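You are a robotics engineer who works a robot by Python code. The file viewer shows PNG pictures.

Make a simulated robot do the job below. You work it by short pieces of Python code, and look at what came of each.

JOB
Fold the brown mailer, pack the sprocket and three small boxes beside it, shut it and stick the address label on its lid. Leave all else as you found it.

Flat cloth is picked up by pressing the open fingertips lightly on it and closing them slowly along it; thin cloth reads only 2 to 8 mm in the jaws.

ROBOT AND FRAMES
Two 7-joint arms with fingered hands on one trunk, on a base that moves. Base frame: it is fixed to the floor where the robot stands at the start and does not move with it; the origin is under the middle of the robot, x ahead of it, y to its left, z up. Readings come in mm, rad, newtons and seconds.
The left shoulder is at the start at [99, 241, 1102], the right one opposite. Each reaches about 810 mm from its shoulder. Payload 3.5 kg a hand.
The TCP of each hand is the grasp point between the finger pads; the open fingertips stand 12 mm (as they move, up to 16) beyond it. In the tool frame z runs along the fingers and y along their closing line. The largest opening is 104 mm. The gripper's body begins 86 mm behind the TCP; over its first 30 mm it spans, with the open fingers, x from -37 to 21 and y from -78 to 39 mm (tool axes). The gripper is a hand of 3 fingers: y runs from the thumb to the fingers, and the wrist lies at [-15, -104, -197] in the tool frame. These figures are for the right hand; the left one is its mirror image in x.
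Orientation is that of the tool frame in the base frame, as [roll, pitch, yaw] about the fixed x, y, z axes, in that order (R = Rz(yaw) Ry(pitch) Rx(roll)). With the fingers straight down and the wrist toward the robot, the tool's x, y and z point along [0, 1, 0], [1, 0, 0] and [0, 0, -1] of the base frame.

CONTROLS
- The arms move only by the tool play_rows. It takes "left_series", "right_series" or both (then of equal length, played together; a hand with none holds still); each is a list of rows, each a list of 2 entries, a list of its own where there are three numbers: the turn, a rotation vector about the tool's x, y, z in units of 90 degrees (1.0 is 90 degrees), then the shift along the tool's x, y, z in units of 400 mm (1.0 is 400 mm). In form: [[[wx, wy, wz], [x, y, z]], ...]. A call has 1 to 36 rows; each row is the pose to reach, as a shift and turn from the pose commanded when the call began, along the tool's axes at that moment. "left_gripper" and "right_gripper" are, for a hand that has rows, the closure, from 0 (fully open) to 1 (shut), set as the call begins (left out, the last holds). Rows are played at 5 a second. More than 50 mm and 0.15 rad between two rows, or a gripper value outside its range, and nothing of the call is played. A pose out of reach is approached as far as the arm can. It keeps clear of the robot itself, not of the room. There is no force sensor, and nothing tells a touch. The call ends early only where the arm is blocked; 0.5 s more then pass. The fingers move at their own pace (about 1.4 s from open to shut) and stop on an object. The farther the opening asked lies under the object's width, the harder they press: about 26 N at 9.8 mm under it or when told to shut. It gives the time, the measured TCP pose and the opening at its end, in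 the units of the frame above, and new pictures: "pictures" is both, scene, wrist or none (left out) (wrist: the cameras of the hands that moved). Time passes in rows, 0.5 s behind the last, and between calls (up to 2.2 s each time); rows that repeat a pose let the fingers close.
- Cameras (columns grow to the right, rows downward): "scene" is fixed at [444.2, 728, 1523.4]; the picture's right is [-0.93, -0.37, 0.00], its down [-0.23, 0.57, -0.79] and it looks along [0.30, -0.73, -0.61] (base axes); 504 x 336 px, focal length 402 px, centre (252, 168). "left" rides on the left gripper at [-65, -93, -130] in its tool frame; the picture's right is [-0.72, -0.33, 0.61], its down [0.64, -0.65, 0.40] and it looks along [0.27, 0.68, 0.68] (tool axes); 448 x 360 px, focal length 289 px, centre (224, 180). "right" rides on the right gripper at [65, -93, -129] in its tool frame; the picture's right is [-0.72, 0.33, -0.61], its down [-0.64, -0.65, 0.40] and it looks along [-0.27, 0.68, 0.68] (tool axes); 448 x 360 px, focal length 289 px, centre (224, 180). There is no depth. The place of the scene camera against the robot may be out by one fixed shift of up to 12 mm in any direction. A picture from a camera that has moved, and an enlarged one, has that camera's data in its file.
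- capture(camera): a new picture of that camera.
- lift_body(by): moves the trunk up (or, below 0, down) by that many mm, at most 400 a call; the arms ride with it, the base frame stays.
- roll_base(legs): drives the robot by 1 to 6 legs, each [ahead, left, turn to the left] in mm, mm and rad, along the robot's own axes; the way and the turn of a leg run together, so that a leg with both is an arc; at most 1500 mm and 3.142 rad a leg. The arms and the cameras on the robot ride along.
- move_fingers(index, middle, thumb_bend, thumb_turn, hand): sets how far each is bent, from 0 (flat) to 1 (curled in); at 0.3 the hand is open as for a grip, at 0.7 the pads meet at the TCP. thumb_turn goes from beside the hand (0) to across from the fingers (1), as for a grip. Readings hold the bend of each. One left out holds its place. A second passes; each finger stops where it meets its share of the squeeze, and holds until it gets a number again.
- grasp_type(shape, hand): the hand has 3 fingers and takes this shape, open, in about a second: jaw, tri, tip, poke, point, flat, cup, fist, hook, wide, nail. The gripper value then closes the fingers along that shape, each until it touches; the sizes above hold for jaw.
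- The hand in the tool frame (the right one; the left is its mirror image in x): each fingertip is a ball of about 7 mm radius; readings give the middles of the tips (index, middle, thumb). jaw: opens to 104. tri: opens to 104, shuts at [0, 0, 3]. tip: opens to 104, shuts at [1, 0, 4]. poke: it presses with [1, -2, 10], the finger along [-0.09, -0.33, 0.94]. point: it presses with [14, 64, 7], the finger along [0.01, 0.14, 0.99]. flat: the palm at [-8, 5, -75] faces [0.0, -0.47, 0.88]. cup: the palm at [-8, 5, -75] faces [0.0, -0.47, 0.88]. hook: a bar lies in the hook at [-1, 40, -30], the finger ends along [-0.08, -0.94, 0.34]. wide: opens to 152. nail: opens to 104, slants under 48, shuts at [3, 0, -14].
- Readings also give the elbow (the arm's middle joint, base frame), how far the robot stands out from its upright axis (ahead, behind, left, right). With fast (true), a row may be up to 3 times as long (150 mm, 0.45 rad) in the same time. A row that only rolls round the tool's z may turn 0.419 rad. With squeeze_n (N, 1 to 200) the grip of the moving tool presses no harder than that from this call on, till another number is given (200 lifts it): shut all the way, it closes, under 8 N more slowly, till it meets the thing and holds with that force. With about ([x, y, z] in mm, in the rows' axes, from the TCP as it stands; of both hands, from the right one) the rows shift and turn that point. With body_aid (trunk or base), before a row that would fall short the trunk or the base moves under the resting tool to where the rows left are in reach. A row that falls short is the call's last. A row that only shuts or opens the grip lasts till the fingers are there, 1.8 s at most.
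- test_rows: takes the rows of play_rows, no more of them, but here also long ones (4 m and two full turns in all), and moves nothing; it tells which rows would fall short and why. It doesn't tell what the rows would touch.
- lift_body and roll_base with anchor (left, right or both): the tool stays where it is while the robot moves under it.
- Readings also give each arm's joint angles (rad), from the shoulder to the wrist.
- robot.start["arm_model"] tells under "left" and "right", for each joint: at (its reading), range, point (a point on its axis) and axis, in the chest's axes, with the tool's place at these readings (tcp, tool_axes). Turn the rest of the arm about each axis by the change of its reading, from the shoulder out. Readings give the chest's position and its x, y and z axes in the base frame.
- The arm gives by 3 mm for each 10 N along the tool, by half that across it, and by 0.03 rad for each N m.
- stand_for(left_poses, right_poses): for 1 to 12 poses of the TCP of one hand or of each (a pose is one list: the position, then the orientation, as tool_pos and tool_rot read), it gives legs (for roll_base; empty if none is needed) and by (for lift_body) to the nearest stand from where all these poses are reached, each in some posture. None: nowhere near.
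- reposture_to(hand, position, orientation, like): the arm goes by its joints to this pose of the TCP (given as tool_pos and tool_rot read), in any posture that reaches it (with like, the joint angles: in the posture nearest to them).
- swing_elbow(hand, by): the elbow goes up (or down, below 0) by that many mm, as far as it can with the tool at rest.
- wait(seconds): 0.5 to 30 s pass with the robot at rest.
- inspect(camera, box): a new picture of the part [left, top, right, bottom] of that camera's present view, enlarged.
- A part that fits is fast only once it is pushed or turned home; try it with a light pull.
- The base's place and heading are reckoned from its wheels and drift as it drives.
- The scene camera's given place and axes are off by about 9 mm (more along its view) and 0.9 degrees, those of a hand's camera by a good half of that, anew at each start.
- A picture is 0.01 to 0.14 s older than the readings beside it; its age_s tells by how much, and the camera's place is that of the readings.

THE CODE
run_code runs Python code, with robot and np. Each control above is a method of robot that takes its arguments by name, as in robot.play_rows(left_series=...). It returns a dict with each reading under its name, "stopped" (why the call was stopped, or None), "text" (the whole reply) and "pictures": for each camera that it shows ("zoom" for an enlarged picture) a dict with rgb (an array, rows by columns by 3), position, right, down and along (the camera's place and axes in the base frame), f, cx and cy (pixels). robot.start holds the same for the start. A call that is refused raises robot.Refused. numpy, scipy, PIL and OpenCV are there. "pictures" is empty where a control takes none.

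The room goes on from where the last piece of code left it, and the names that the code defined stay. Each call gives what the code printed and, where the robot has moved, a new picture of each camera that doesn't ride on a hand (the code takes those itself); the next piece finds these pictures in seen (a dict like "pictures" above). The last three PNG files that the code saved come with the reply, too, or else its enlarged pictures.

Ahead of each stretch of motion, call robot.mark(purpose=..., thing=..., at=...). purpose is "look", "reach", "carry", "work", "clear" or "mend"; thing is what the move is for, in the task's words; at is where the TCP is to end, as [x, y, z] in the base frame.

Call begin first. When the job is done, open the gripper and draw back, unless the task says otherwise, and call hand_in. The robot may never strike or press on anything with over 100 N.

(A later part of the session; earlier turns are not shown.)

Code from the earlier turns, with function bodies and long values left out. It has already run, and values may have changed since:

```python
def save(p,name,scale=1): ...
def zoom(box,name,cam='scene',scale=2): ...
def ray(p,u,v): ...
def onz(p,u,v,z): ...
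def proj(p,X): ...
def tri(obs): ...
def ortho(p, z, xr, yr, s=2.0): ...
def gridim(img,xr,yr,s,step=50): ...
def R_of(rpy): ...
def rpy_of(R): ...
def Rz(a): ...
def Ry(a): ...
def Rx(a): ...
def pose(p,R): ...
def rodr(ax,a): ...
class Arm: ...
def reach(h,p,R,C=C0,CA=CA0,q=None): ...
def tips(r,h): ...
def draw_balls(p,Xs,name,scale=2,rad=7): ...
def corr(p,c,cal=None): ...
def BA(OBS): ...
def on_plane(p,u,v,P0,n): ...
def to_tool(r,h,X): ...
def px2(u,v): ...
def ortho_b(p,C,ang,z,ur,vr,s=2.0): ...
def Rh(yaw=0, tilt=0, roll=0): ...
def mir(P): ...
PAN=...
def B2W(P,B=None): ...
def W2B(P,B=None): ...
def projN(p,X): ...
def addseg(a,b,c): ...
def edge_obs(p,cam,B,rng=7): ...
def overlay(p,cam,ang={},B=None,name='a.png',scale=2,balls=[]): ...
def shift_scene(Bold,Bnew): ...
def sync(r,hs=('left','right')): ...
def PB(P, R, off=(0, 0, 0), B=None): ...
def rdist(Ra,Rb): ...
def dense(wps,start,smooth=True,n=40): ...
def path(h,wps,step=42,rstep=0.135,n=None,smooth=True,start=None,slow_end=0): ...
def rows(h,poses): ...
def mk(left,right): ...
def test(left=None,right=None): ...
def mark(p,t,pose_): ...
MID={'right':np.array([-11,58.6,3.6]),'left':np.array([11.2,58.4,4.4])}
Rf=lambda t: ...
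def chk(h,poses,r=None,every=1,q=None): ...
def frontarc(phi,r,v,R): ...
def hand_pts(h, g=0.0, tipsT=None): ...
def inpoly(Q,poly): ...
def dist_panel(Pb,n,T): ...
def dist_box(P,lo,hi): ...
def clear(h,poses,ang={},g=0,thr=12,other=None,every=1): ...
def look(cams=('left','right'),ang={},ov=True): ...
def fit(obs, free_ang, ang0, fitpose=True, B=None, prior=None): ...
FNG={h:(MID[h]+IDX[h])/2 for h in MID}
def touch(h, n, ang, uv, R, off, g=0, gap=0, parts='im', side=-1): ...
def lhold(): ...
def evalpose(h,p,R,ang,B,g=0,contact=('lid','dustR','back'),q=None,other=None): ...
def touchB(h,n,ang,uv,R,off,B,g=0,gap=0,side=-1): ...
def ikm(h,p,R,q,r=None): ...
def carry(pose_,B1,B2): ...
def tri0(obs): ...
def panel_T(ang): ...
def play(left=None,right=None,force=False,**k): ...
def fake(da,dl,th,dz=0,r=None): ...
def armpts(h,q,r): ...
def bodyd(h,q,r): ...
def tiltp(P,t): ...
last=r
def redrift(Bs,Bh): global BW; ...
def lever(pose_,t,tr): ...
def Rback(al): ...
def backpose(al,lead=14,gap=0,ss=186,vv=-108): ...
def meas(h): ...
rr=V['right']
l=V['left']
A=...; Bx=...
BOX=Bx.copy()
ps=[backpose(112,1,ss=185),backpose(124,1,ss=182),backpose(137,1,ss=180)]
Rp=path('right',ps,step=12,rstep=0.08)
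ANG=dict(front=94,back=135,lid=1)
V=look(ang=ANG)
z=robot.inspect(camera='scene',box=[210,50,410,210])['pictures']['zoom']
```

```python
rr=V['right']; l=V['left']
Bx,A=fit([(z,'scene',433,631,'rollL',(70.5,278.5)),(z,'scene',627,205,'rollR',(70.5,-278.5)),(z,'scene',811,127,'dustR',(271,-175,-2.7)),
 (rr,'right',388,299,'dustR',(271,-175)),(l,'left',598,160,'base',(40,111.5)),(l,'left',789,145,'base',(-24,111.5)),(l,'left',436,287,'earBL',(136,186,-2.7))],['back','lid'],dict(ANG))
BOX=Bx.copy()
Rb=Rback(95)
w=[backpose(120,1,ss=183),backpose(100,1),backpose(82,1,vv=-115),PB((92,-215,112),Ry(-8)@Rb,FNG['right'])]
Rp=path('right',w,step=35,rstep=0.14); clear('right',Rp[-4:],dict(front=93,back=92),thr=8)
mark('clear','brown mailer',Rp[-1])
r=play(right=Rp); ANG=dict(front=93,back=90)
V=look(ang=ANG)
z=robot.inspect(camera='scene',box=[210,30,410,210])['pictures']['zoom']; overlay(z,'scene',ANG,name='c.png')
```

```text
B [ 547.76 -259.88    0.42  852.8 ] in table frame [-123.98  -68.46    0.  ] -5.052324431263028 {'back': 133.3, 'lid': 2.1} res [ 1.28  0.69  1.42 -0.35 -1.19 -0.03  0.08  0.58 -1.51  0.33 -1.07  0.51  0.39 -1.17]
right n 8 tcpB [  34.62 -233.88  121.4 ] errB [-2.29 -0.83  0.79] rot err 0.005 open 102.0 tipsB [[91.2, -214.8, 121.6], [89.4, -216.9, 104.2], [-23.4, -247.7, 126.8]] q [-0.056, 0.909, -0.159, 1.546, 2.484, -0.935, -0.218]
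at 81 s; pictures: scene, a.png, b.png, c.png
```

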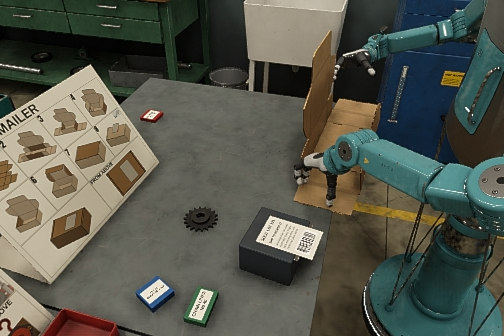

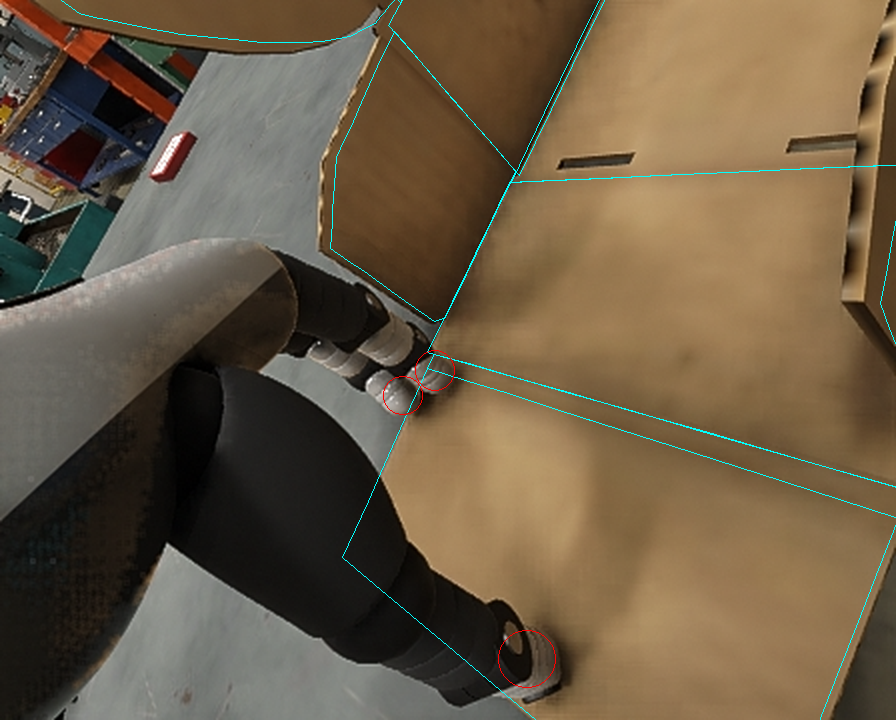

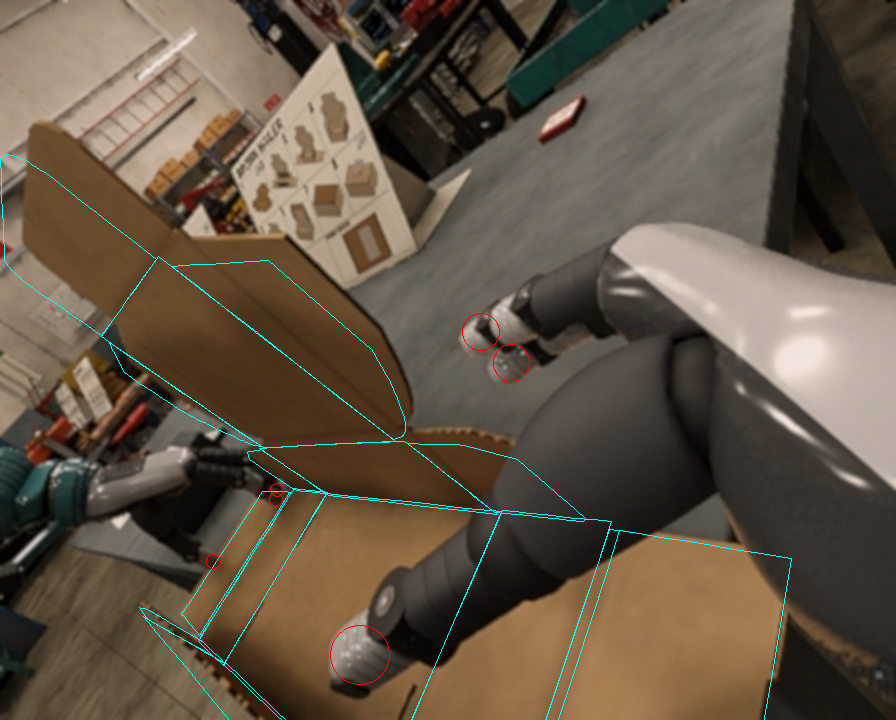

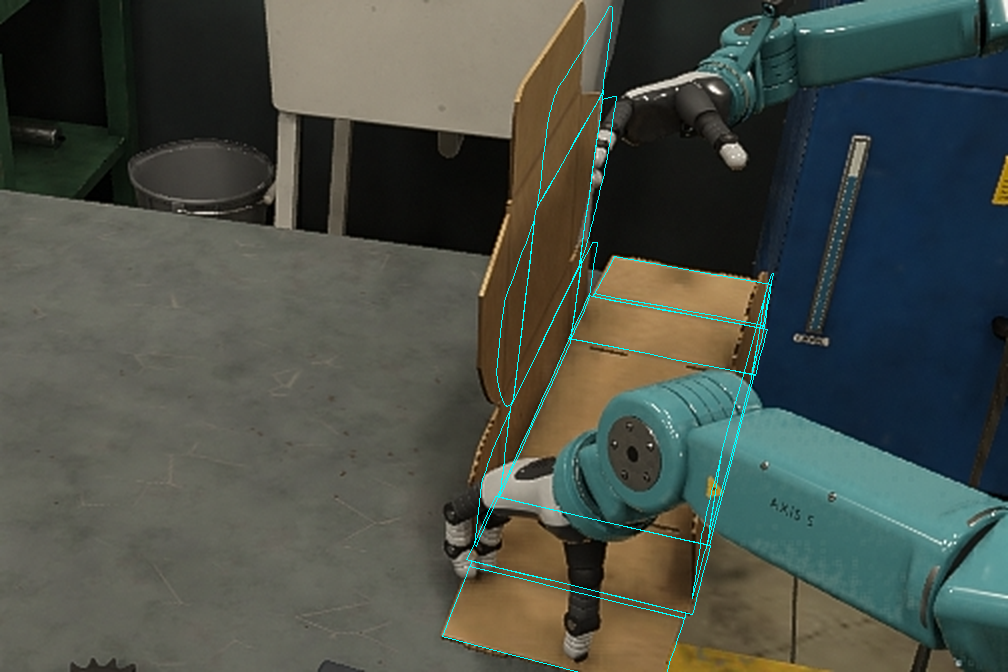

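```python
rr=V['right']; l=V['left']
Bx,A=fit([(z,'scene',441,636,'rollL',(70.5,278.5)),(z,'scene',613,256,'rollR',(70.5,-278.5)),(z,'scene',609,351,'base',(40,-111.5)),(z,'scene',479,294,'dustL',(271,175,-1.3)),
 (rr,'right',288,237,'dustR',(271,-175)),(rr,'right',415,686,'base',(24,-111.5)),(l,'left',596,160,'base',(40,111.5)),(l,'left',788,146,'base',(-24,111.5)),(l,'left',322,250,'earBL',(136,186,-1.3)),(l,'left',323,160,'earBL',(148.5,161,-1.3)),
 (l,'left',843,301,'earFL',(-136,186,0)),(l,'left',864,302,'earFL',(-136,186,-2.7))],['back','lid','front'],dict(ANG))
BOX=Bx.copy(); ANG=A
def Rshake(slope=22,appr=90,roll=0):
    # right hand on edge: z toward appr (deg from +u), sloping down; fingers on the far side
    return Rz(appr-90)@Rx(-slope)@Ry(-90+roll)@Rh(-90,-90)
print(Rshake())
G=0.45
def tipT(h,g):
    P,r,nm=hand_pts(h,g); return P[17],P[35],P[53]
ti,tm,tt=tipT('right',G); print(ti,tm,tt)
Re=Rshake(24,90,-10)
def earB(e,r_=50,w_=14,gap=0): return touch('right','earBR',dict(ANG,back=89,earBR=e),(76.5+w_,-115-r_),Re,tm,g=G,gap=gap)
for e in (0,30,60,90,115,137):
    p=earB(e); print(e,np.round(W2B(p[0]+p[1]@tm)),'%.2f'%ikm('right',*p,last['right_joint angles'])[1],end=' '); clear('right',[p],dict(ANG,back=89,earBR=e),g=G,thr=10)
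Rhold=Rh(-45,-0.5); lh=PB((60,20,7),Rhold,MID['left'])
clear('left',[lh],dict(ANG,back=90),thr=15)
```

```text
B [ 548.13 -259.86    0.39  852.8 ] in table frame [-123.61  -68.48    0.  ] -5.083979437667518 {'back': 85.0, 'lid': 1.5, 'front': 96.9} res [  0.68   0.26   1.48   0.4    1.28   0.46   0.62   2.13   0.81  -0.45  21.3  -37.28  -0.98   0.39  -1.08   0.37  -0.49  -0.84   0.42  -0.08  -0.05   0.04
   0.03   0.07]
[[ 0.    1.    0.  ]
 [ 0.37 -0.    0.93]
 [ 0.93 -0.   -0.37]]
[ 6.   35.33  3.67] [-11.    35.38   3.78] [  0.   -36.44   2.56]
0 [  88. -165.   12.] 0.81 r 0 ['earBR/i -0', 'sideR/t 4', 'table/t 7']
30 [  64. -166.   13.] 0.80 r 0 ['earBR/i -0', 'sideR/t 4', 'table/m 9']
60 [  41. -154.   13.] 0.80 r 0 ['earBR/i -0', 'sideR/t 5', 'table/m 9']
90 [  27. -130.   14.] 0.75 r 0 ['earBR/i -0', 'sideR/t 5', 'table/m 9']
115 [  26. -106.   14.] 0.73 r 0 ['base/t 5', 'earBR/i -0', 'sideR/t 8', 'table/m 9']
137 [ 35. -86.  13.] 0.74 r 0 ['base/t 5', 'earBR/i -0', 'earFR/wrist 7', 'table/m 9']
l 0 ['base/m 1', 'back/m 2', 'lid/m 10', 'table/m 3']
at 81 s; pictures: none, as the robot has not moved
```

```python
def earB(e,r_=50,w_=14,gap=0):
    Re=Rshake(24,np.interp(e,[0,60,137],[88,92,104]),12)
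    return touch('right','earBR',dict(ANG,back=89,earBR=e),(76.5+w_,-115-r_),Re,tm,g=G,gap=gap)
for e in (0,30,60,90,115,137):
    p=earB(e); print(e,np.round(W2B(p[0]+p[1]@tm)),'%.2f'%ikm('right',*p,last['right_joint angles'])[1],end=' '); clear('right',[p],dict(ANG,back=89,earBR=e),g=G,thr=12,other=([lh],0))
Re0=Rshake(24,88,12)
Rp=path('right',[PB((100,-222,60),Re0,tm),PB((101,-205,20),Re0,tm),earB(0,gap=9)],step=30,slow_end=25)
w=[PB((22,236,40),Rh(-38,0)),PB((10,150,55),Rh(-42,0)),PB((56,24,40),Rhold,MID['left'])]
Lp=path('left',w,step=40)+[PB((59,20,w_),Rhold,MID['left']) for w_ in (18,7,0,-5)]
clear('left',Lp,ANG,g=0.1,thr=8); clear('right',Rp,ANG,g=G,thr=8); t=test(Lp,Rp)
```

```text
0 [  85. -165.   13.] 0.71 r 0 ['earBR/m -0', 'sideR/m 8', 'table/m 8']
30 [  59. -163.   13.] 0.65 r 0 ['earBR/i -0', 'sideR/m 6', 'table/m 9']
60 [  40. -151.   13.] 0.61 r 0 ['earBR/i -0', 'sideR/m 6', 'table/m 9']
90 [  27. -130.   14.] 0.60 r 0 ['base/m 11', 'earBR/i -0', 'sideR/m 7', 'table/m 9']
115 [  25. -108.   14.] 0.63 r 0 ['base/m 7', 'earBR/i -0', 'sideR/m 8', 'table/m 9']
137 [ 32. -88.  13.] 0.68 r 0 ['base/m 6', 'earBR/i -0', 'table/m 9']
l 1 ['earBL/m 3']
l 7 ['base/m 1', 'table/m 4']
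l 8 ['base/m -6', 'table/m -3']
l 9 ['base/t -8', 'table/i -7']
r 6 ['earBR/m 8']
TEST 10 7 every row is in reach
left fingertips at the last pose, as now bent (base frame): [[587.0, -244.0, 849.0], [599.0, -235.0, 850.0], [525.0, -169.0, 851.0]]
right fingertips at the last pose, as now bent (base frame): [[669.0, -421.0, 876.0], [666.0, -427.0, 860.0], [552.0, -411.0, 893.0]]
at 81 s; pictures: scene
```

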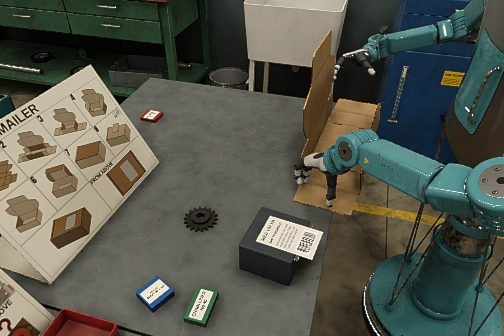

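```python
w=[PB((16,238,36),Rh(-40,0)),PB((4,170,48),Rh(-45,0)),PB((8,95,45),Rh(-45,0)),PB((56,24,36),Rhold,MID['left'])]
Lp=path('left',w,step=40)+[PB((59,20,w_),Rhold,MID['left']) for w_ in (18,7,0,-5)]
clear('left',Lp[:-4],ANG,g=0.1,thr=10)
mark('reach','brown mailer',Rp[-1])
r=play(Lp,Rp,lg=0.0,rg=G)
V=look(ang=ANG)
```

```text
left n 10 tcpB [11.13 51.99  9.5 ] errB [ 1.31 -1.36  9.59] rot err 0.034 open 97.0 tipsB [[46.5, 9.1, 6.9], [60.5, 19.1, 7.2], [-30.2, 94.0, 6.3]] q [0.85, 0.503, -1.307, 1.784, 0.674, -0.909, 0.307]
right n 7 tcpB [  59.68 -160.35   32.  ] errB [-2.15 -0.39  1.57] rot err 0.005 open 57.3 tipsB [[96.8, -158.7, 29.0], [92.5, -165.7, 13.3], [25.0, -153.1, 37.5]] q [0.271, 1.049, -0.911, 1.775, 2.018, 0.017, 0.309]
at 84 s; pictures: scene, a.png, b.png
```

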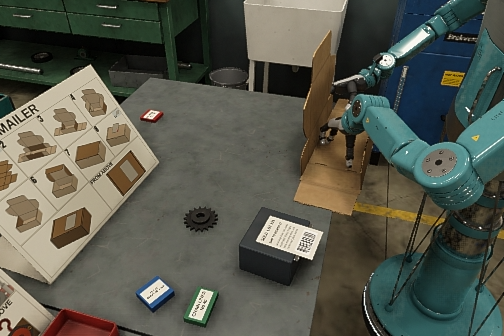

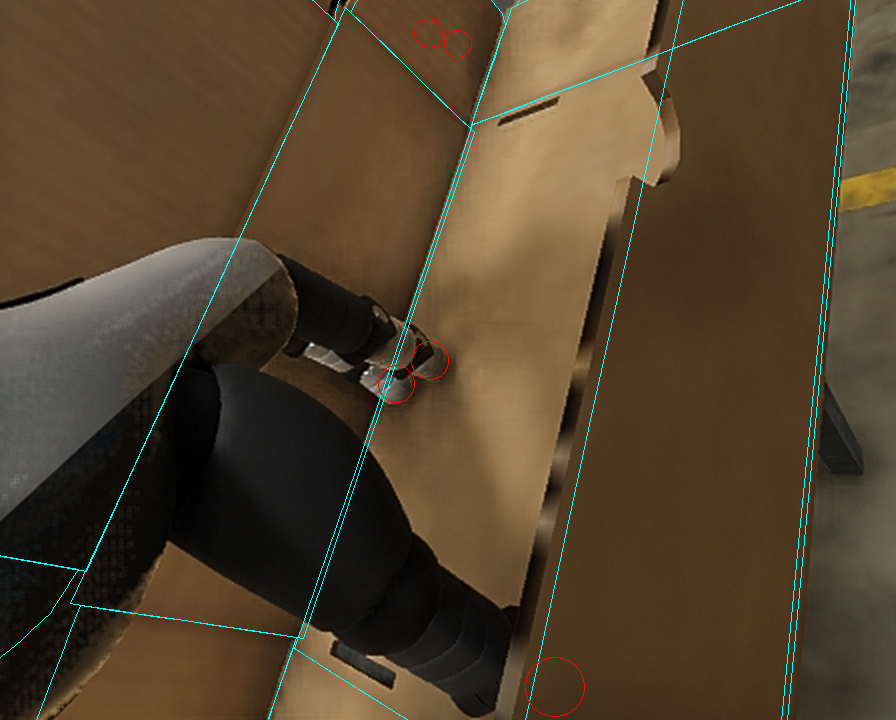

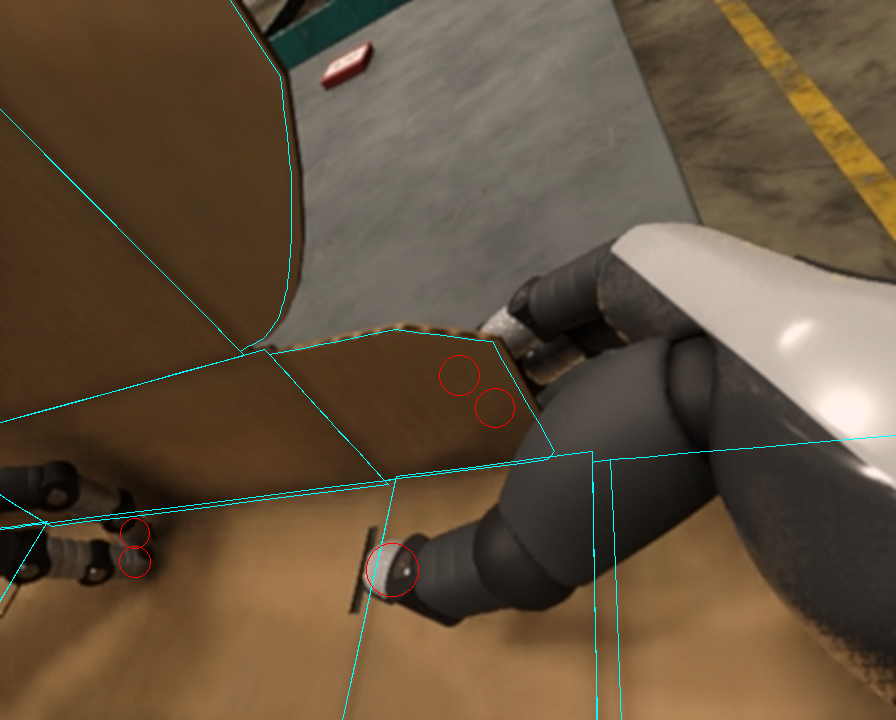

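```python
Rp=path('right',[earB(e) for e in (0,20,40,60,80,100,120,139)],step=14,rstep=0.1)
mark('work','brown mailer',Rp[-1])
r=play(right=Rp); A=dict(ANG,earBR=137,back=89)
V=look(ang=A)
```

```text
right n 9 tcpB [ -0.95 -92.13  29.8 ] errB [-1.84 -1.5  -1.69] rot err 0.005 open 56.0 tipsB [[32.2, -80.3, 28.1], [31.1, -87.9, 11.6], [-37.0, -95.6, 35.5]] q [0.363, 0.984, -1.042, 1.826, 1.936, -0.113, 0.262]
at 88 s; pictures: scene, a.png, b.png
```

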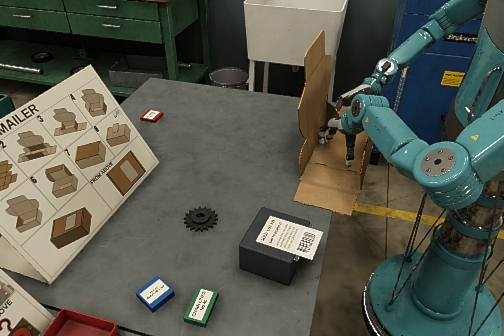

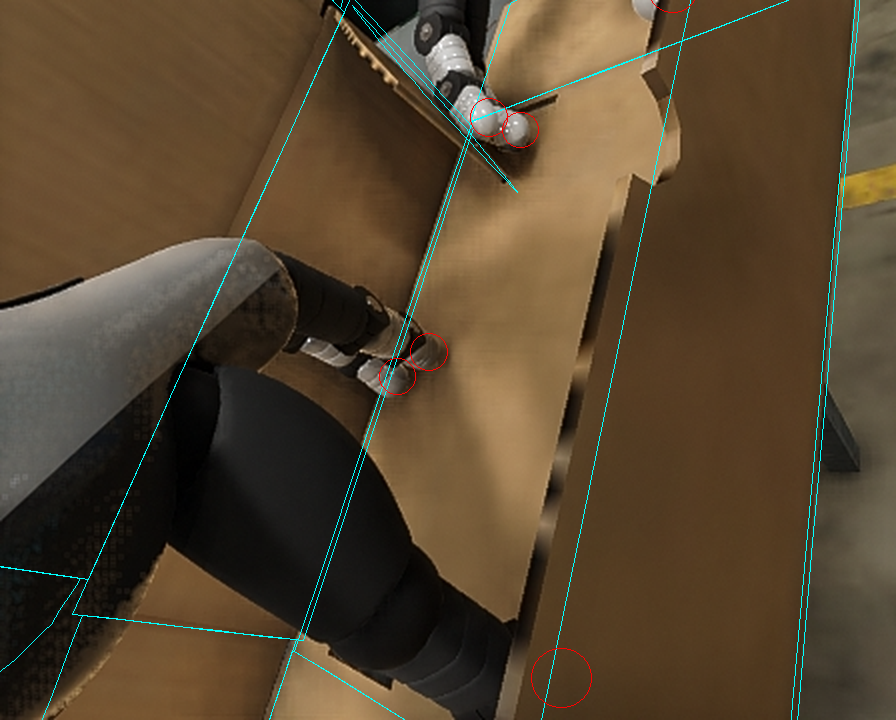

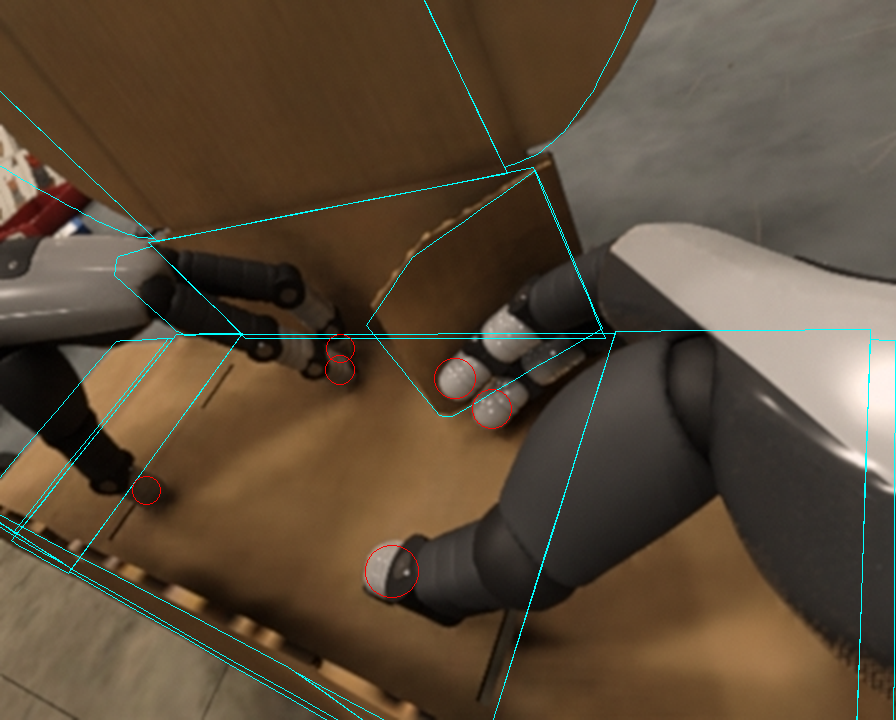

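```python
ANG=dict(ANG,earBR=94,front=98)
def earF(e,r_=53,w_=12,gap=0):
    Re=Rshake(24,np.interp(e,[0,90,137],[74,74,80]),-10); fr=np.interp(e,[0,20,60,137],[99,97,93,92])
    return touch('right','earFR',dict(ANG,front=fr,earFR=e),(-76.5-w_,-115-r_),Re,tt,g=G,gap=gap,parts='t')
for e in (0,30,60,90,115,137):
    p=earF(e); print(e,np.round(W2B(p[0]+p[1]@tt)),'%.2f'%ikm('right',*p,last['right_joint angles'])[1],end=' '); clear('right',[p],dict(ANG,front=93,earFR=e),g=G,thr=12,other=([lh],0))
Re0=Rshake(24,74,-10)
Rp=path('right',[earB(105),PB((24,-150,20),Rshake(24,92,5),tm),PB((-62,-205,20),Rshake(24,80,-5),tt),PB((-92,-200,15),Re0,tt),earF(0,gap=8)],step=30,slow_end=20)
clear('right',Rp[2:],ANG,g=G,thr=8); t=test(right=Rp)
```

```text
0 [ -83. -168.   12.] 0.59 r 0 ['earFR/t -1', 'sideR/t 6', 'stripR/m 9', 'rollR/m 11']
30 [ -56. -165.    9.] 0.64 r 0 ['earFR/t -1', 'sideR/t 1', 'stripR/m 6', 'rollR/m 8', 'table/m 5']
60 [ -34. -149.    8.] 0.67 r 0 ['earFR/t -0', 'sideR/t 1', 'stripR/m 12', 'table/m 5']
90 [ -23. -124.    8.] 0.68 r 0 ['base/t 2', 'earFR/t -0', 'sideR/t 1', 'table/m 5']
115 [ -24. -101.    9.] 0.69 r 0 ['base/t 1', 'earBR/i -7', 'earFR/t -0', 'sideR/m 3', 'table/m 5']
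137 [-34. -82.   9.] 0.69 r 0 ['base/t 2', 'earBR/i -9', 'earFR/t -0', 'sideR/m 11', 'table/m 6']
r 4 ['sideR/m 8', 'stripR/m 8']
r 5 ['earFR/t 8', 'sideR/m 7']
TEST 0 8 every row is in reach
right fingertips at the last pose, as now bent (base frame): [[527.0, -439.0, 882.0], [528.0, -447.0, 866.0], [457.0, -428.0, 865.0]]
at 90 s; pictures: scene
```

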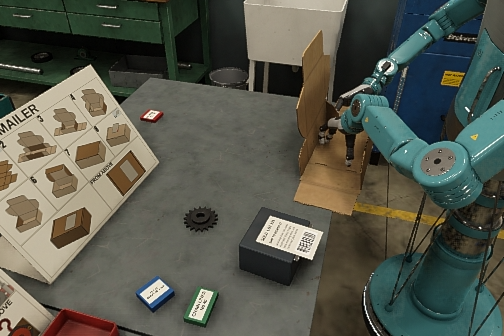

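```python
wf=lambda e:np.interp(e,[0,30,60,137],[12,16,18,18])
mark('reach','brown mailer',Rp[-1])
Ep=path('right',[earF(e,w_=wf(e)) for e in (0,15,30,45,60)],step=13,rstep=0.1,start=Rp[-1])
r=play(right=Rp)
mark('work','brown mailer',Ep[-1])
r=play(right=Ep); A=dict(ANG,earFR=60,front=93)
V=look(ang=A)
```

```text
right n 8 tcpB [ -57.85 -179.15   21.1 ] errB [-1.24 -1.48  1.16] rot err 0.004 open 57.4 tipsB [[-23.2, -180.3, 30.3], [-22.0, -188.0, 15.3], [-92.5, -169.5, 14.0]] q [-0.616, 0.346, 0.054, 1.943, 2.077, -0.387, -0.695]
right n 5 tcpB [  -1.51 -159.63   21.5 ] errB [-1.98 -0.89  0.23] rot err 0.005 open 57.4 tipsB [[33.2, -160.7, 30.6], [34.4, -168.3, 15.6], [-36.8, -150.0, 13.6]] q [-0.417, 0.459, -0.096, 1.873, 1.995, -0.244, -0.517]
at 96 s; pictures: scene, a.png, b.png
```

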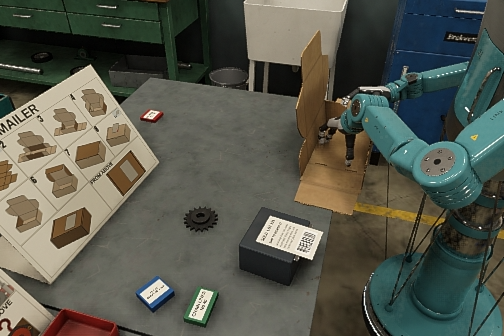

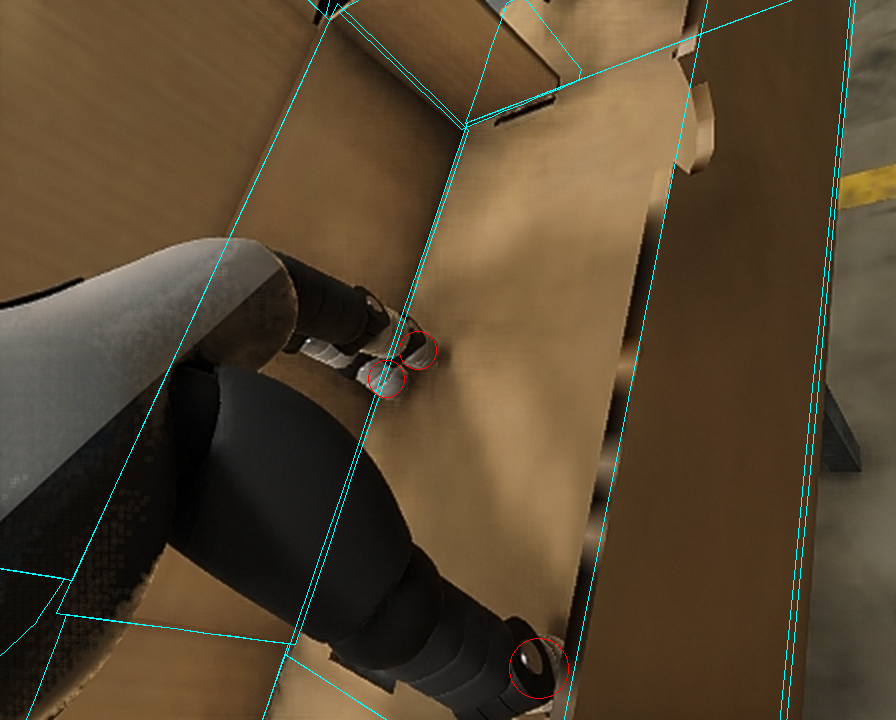

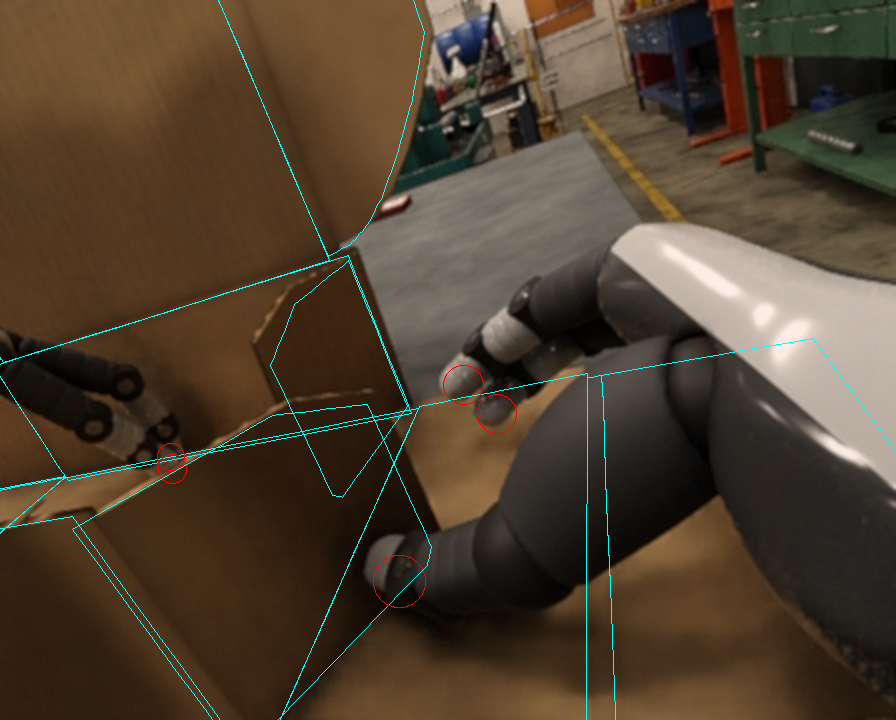

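```python
Ep=path('right',[earF(e,w_=wf(e)) for e in (75,90,105,120,138)],step=14,rstep=0.1)
mark('work','brown mailer',Ep[-1])
r=play(right=Ep)
p1=robot.capture(camera='right')['pictures']['right']; overlay(p1,'right',dict(ANG,earFR=137,front=92,earBR=105),name='c.png')
Rp=path('right',[earF(100,w_=20),PB((-25,-160,30),Rshake(24,78,-10),tt),PB((-45,-235,50),Rshake(24,80,-20),tt)],step=35)
mark('clear','brown mailer',Rp[-1])
r=play(right=Rp); ANG=dict(ANG,earFR=94,front=93)
V=look(ang=ANG)
```

```text
right n 6 tcpB [  0.76 -89.64  21.1 ] errB [-0.68 -2.18 -0.9 ] rot err 0.007 open 56.4 tipsB [[35.3, -87.1, 30.4], [37.4, -94.6, 15.4], [-33.3, -83.5, 14.3]] q [-0.241, 0.534, -0.38, 1.852, 1.887, -0.098, -0.387]
right n 5 tcpB [ -11.16 -239.17   60.9 ] errB [-0.35 -0.91 -1.53] rot err 0.007 open 57.8 tipsB [[22.5, -233.5, 75.5], [26.2, -241.4, 61.0], [-45.8, -235.1, 47.9]] q [-0.478, 0.511, 0.218, 1.81, 2.215, -0.691, -0.738]
at 101 s; pictures: scene, c.png, a.png, b.png
```

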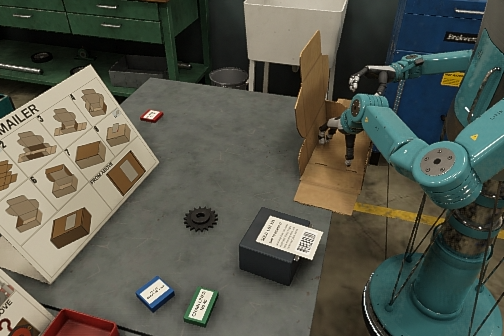

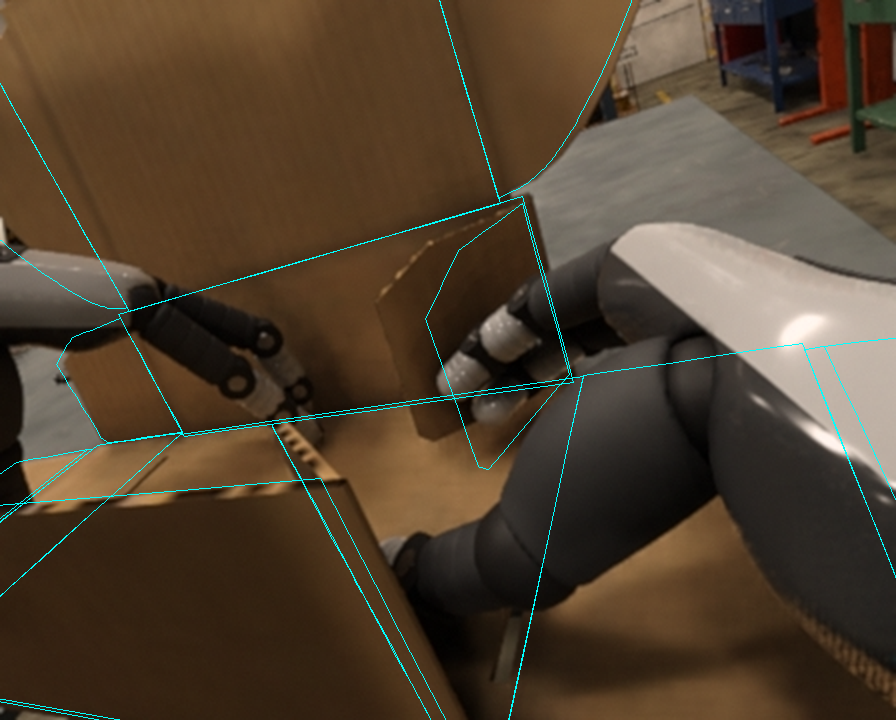

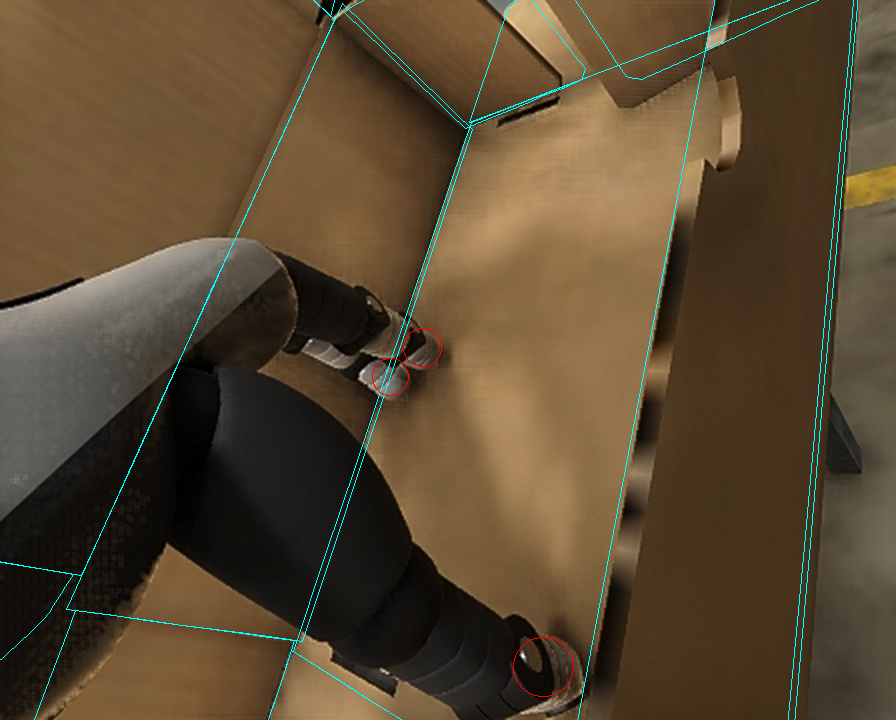

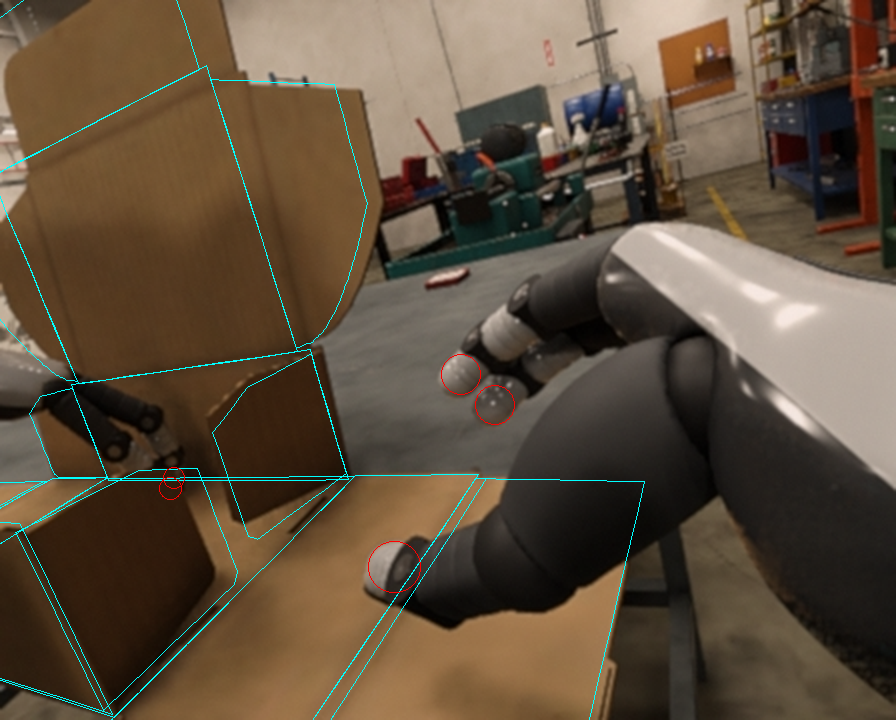

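```python
Z1=zoom([0,150,230,360],'a.png',cam='right')
Z2=zoom([150,0,400,150],'b.png',cam='left')
Z3=zoom([270,20,390,220],'c.png')
```

```text
at 104 s; pictures: a.png, b.png, c.png
```

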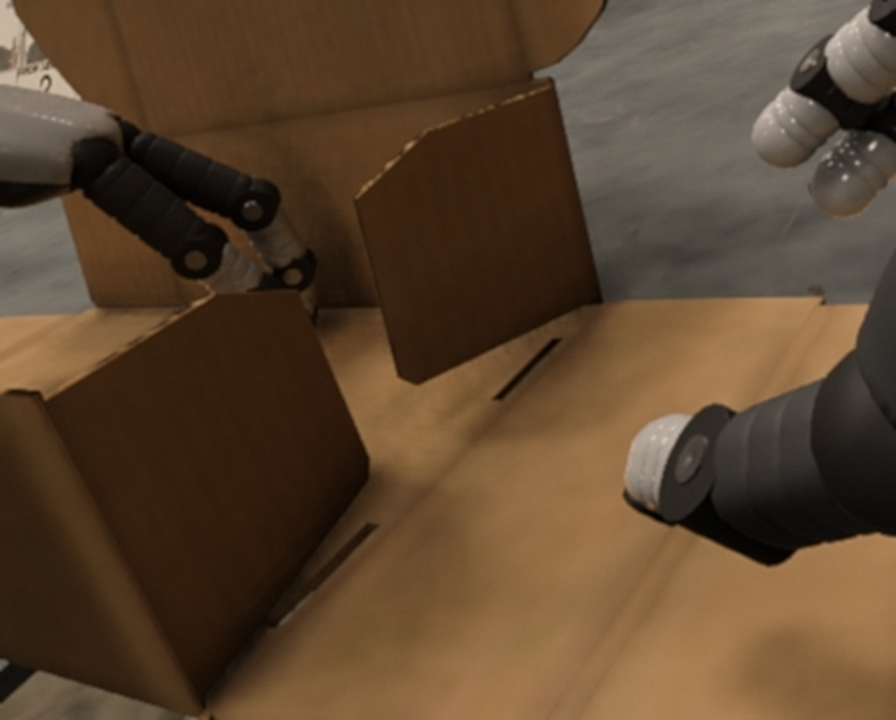

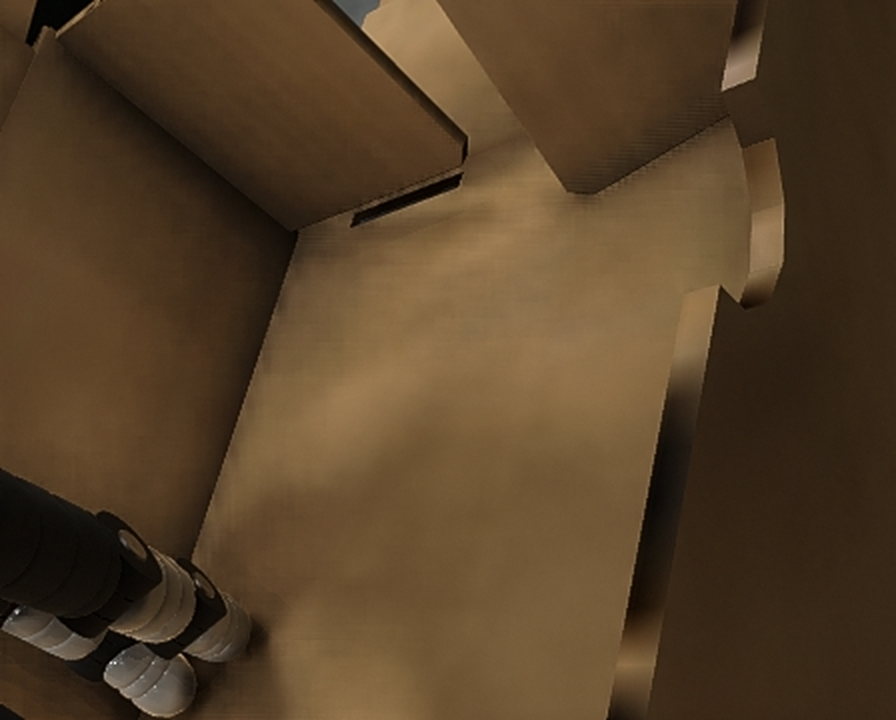

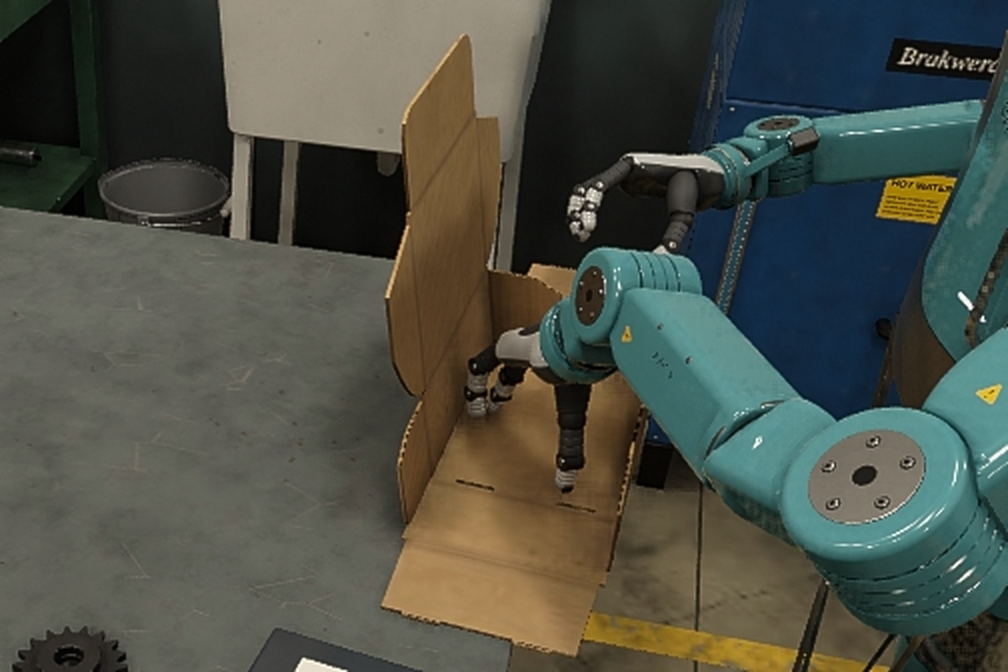

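```python
obs=[(Z1,'right',527,369,'base',(40,-111.5)),(Z1,'right',374,525,'base',(-24,-111.5)),(Z1,'right',357,200,'earBR',(136,-186,-1.3)),(Z1,'right',424,132,'earBR',(148.5,-161,-1.3)),(Z1,'right',400,375,'earBR',(83.5,-186,-1.3)),(Z1,'right',553,78,'back',(154,-115,-2.7)),
(Z1,'right',298,290,'earFR',(-136,-186,-2.7)),(Z1,'right',369,462,'earFR',(-83.5,-186,-2.7)),(Z1,'right',40,393,'front',(-154,-115,-2.7)),
(Z2,'left',406,200,'base',(40,-111.5)),(Z2,'left',462,143,'earBR',(83.5,-186,0)),(Z2,'left',567,190,'earFR',(-83.5,-186,0)),(Z2,'left',50,27,'back',(154,-115,0)),(Z2,'left',683,289,'front',(-154,10,0)),(Z2,'left',720,286,'front',(-154,10,-2.7)),
(Z3,'scene',475,485,'base',(40,111.5)),(Z3,'scene',383,605,'rollL',(70.5,278.5)),(Z3,'scene',578,655,'rollL',(-70.5,278.5)),(Z3,'scene',499,118,'dustR',(271,-175,0)),(Z3,'scene',388,292,'dustL',(271,175,-1.3))]
Bx,A=fit(obs,['back','lid','front','earBR','earFR'],dict(ANG))
def _pT(ang):
    T={}
    for n,(par,p0,d,poly) in PAN.items():
        if par is None: T[n]=(np.eye(3),np.zeros(3)); continue
        Rr=rodr(np.array([d[0],d[1],0.]),np.radians(ang.get(n,0))); p=np.array([p0[0],p0[1],HZ])
        Rp,tp=T[par]; T[n]=(Rp@Rr,Rp@(p-Rr@p)+tp)
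    return T
for HZ in (0,-2.7,-1.35): print(HZ); Bx,A=fit(obs,['back','lid','front','earBR','earFR'],dict(ANG))
overlay(Z1,'right',A,Bx,'a.png'); overlay(Z2,'left',A,Bx,'b.png')
```

```text
B [ 548.92 -260.84    0.69  852.8 ] in table frame [-122.91  -69.52    0.  ] -4.784741360189832 {'back': 80.1, 'lid': 0.1, 'front': 92.3, 'earBR': 104.4, 'earFR': 107.5} res [ 0.11 -1.02 -0.57 -1.57 -0.1  -0.87  0.98 -0.69  0.87  0.31  0.44 -0.52  0.01 -0.15  0.15 -0.17 -1.95 -1.03  0.27 -0.24  0.37  2.09  1.82 -0.04  1.54 -0.99
  0.19  0.46 -0.17 -0.02  1.25 -0.19 -0.5   0.71 -0.26  0.56 -0.38 -0.94  0.36  4.68]
0
B [ 548.78 -260.67    0.65  852.8 ] in table frame [-123.03  -69.35    0.  ] -4.820741007273334 {'back': 80.7, 'lid': -0.4, 'front': 93.2, 'earBR': 104.5, 'earFR': 108.6} res [-0.1  -0.92 -0.8  -1.49 -0.57 -1.02  0.47 -1.18  0.84  0.23  0.11 -1.8   0.22 -0.7  -0.17 -0.37 -2.83 -2.08  0.4  -0.19  0.75  0.89  1.79 -0.13  0.5  -1.5
 -0.1  -0.25 -0.44 -0.75  1.29 -0.1  -0.57  0.78 -0.33  0.69 -0.25 -2.07  0.25  3.56]
-2.7
B [ 549.13 -261.07    0.72  852.8 ] in table frame [-122.72  -69.77    0.  ] -4.75053752527972 {'back': 79.5, 'lid': 0.6, 'front': 91.4, 'earBR': 104.5, 'earFR': 106.4} res [ 0.41 -1.16 -0.26 -1.67  0.36 -0.66  1.49 -0.16  0.9   0.4   0.81  0.72 -0.16  0.39  0.5  -0.   -1.   -0.04  0.09 -0.31 -0.09  3.46  1.81  0.07  2.6  -0.53
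  0.4   1.12  0.03  0.67  1.16 -0.34 -0.49  0.58 -0.25  0.37 -0.52  0.15  0.45  5.76]
-1.35
B [ 548.92 -260.84    0.69  852.8 ] in table frame [-122.91  -69.52    0.  ] -4.784741360189832 {'back': 80.1, 'lid': 0.1, 'front': 92.3, 'earBR': 104.4, 'earFR': 107.5} res [ 0.11 -1.02 -0.57 -1.57 -0.1  -0.87  0.98 -0.69  0.87  0.31  0.44 -0.52  0.01 -0.15  0.15 -0.17 -1.95 -1.03  0.27 -0.24  0.37  2.09  1.82 -0.04  1.54 -0.99
  0.19  0.46 -0.17 -0.02  1.25 -0.19 -0.5   0.71 -0.26  0.56 -0.38 -0.94  0.36  4.68]
at 104 s; pictures: a.png, b.png
```

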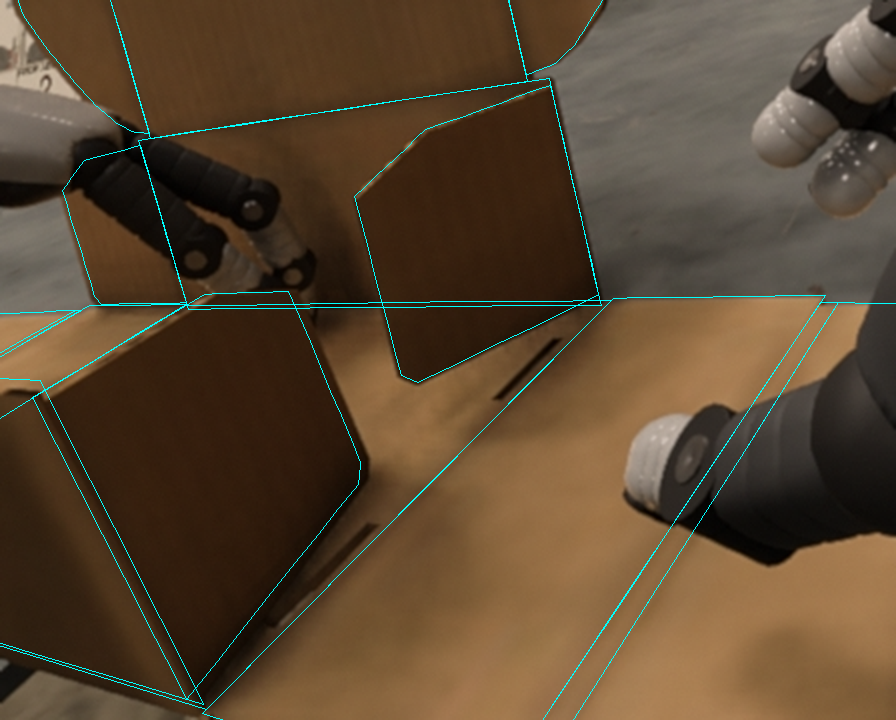

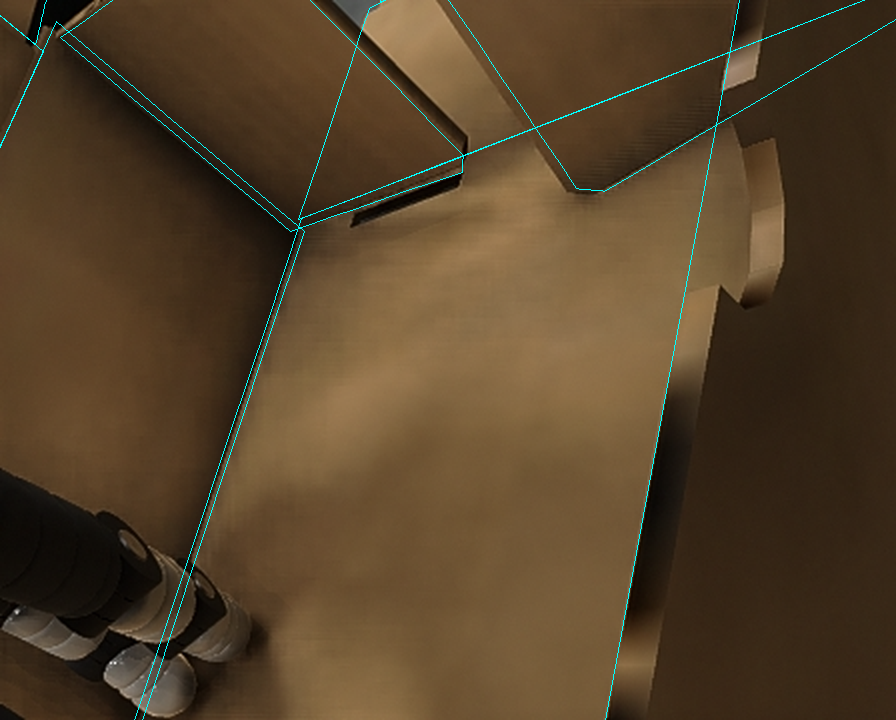

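```python
BOX=Bx.copy(); ANG=A; HZ=-1.35
def ear_angle(h,pose_,n,g,parts,rng):
    P,r,nm=hand_pts(h,g); sel=np.array([k in parts for k in nm]); Pb=W2B(pose_[0]+P[sel]@pose_[1].T)
    for e in rng:
        d=dist_panel(Pb,n,panel_T(dict(ANG,**{n:e})))-r[sel]
        if d.min()<0: return e,np.round(Pb[d.argmin()])
Rs=Rh(8,0,-6)
for v in (-112,-118,-124):
    p=PB((2,v,42),Rs); print(v,ear_angle('right',p,'earFR',G,'t',range(20,120)),ear_angle('right',p,'earBR',G,'im',range(20,120)))
w=[PB((-15,-185,105),Rshake(55,85,-8)),PB((2,-95,102),Rh(8,0,4)),PB((2,-76,70),Rh(8,0,-2)),PB((2,-80,44),Rs)]
Rp=path('right',w,step=38,rstep=0.145); clear('right',Rp,ANG,g=G,thr=12,other=([meas('left')],0)); t=test(right=Rp)
```

```text
-112 (75, array([ -35., -115.,   66.])) (74, array([  46., -117.,   54.]))
-118 (66, array([ -35., -121.,   66.])) (66, array([  46., -123.,   54.]))
-124 (58, array([ -35., -127.,   66.])) (58, array([  51., -127.,   76.]))
r 8 ['earBR/m 9', 'earFR/t 12']
r 9 ['earBR/m 8', 'earFR/t 7']
TEST 0 10 every row is in reach
right fingertips at the last pose, as now bent (base frame): [[586.0, -330.0, 892.0], [588.0, -347.0, 893.0], [515.0, -347.0, 893.0]]
at 107 s; pictures: scene
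```

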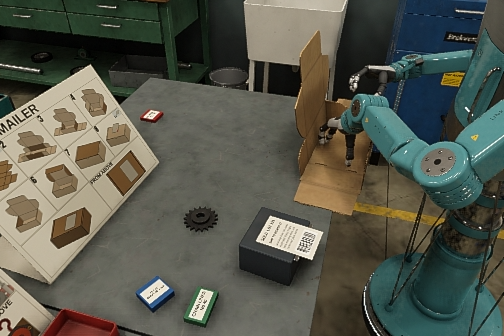

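```python
Sp=path('right',[PB((2,-120,43),Rs)],step=12,start=Rp[-1]); Sp+=[Sp[-1]]
Up=path('right',[PB((2,-103,62),Rs),PB((0,-105,100),Rh(14,2,0)),PB((-15,-190,125),Rh(50,18,0))],step=35,rstep=0.145,start=Sp[-1])
mark('mend','brown mailer',Sp[-1])
r=play(right=Rp+Sp+Up)
ANG=dict(ANG,earBR=93,earFR=93)
Z1=zoom([0,100,300,360],'a.png',cam='right'); Z2=zoom([150,0,400,150],'b.png',cam='left')
overlay(Z1,'right',ANG,name='a.png'); overlay(Z2,'left',ANG,name='b.png')
```

```text
right n 22 tcpB [ -15.13 -191.19  123.3 ] errB [-0.13 -1.19 -1.7 ] rot err 0.004 open 56.7 tipsB [[3.6, -160.0, 130.5], [15.9, -171.5, 130.2], [-35.9, -216.7, 109.4]] q [-0.283, 1.178, -0.089, 2.402, 0.876, -0.586, 0.127]
at 114 s; pictures: scene, a.png, b.png
```

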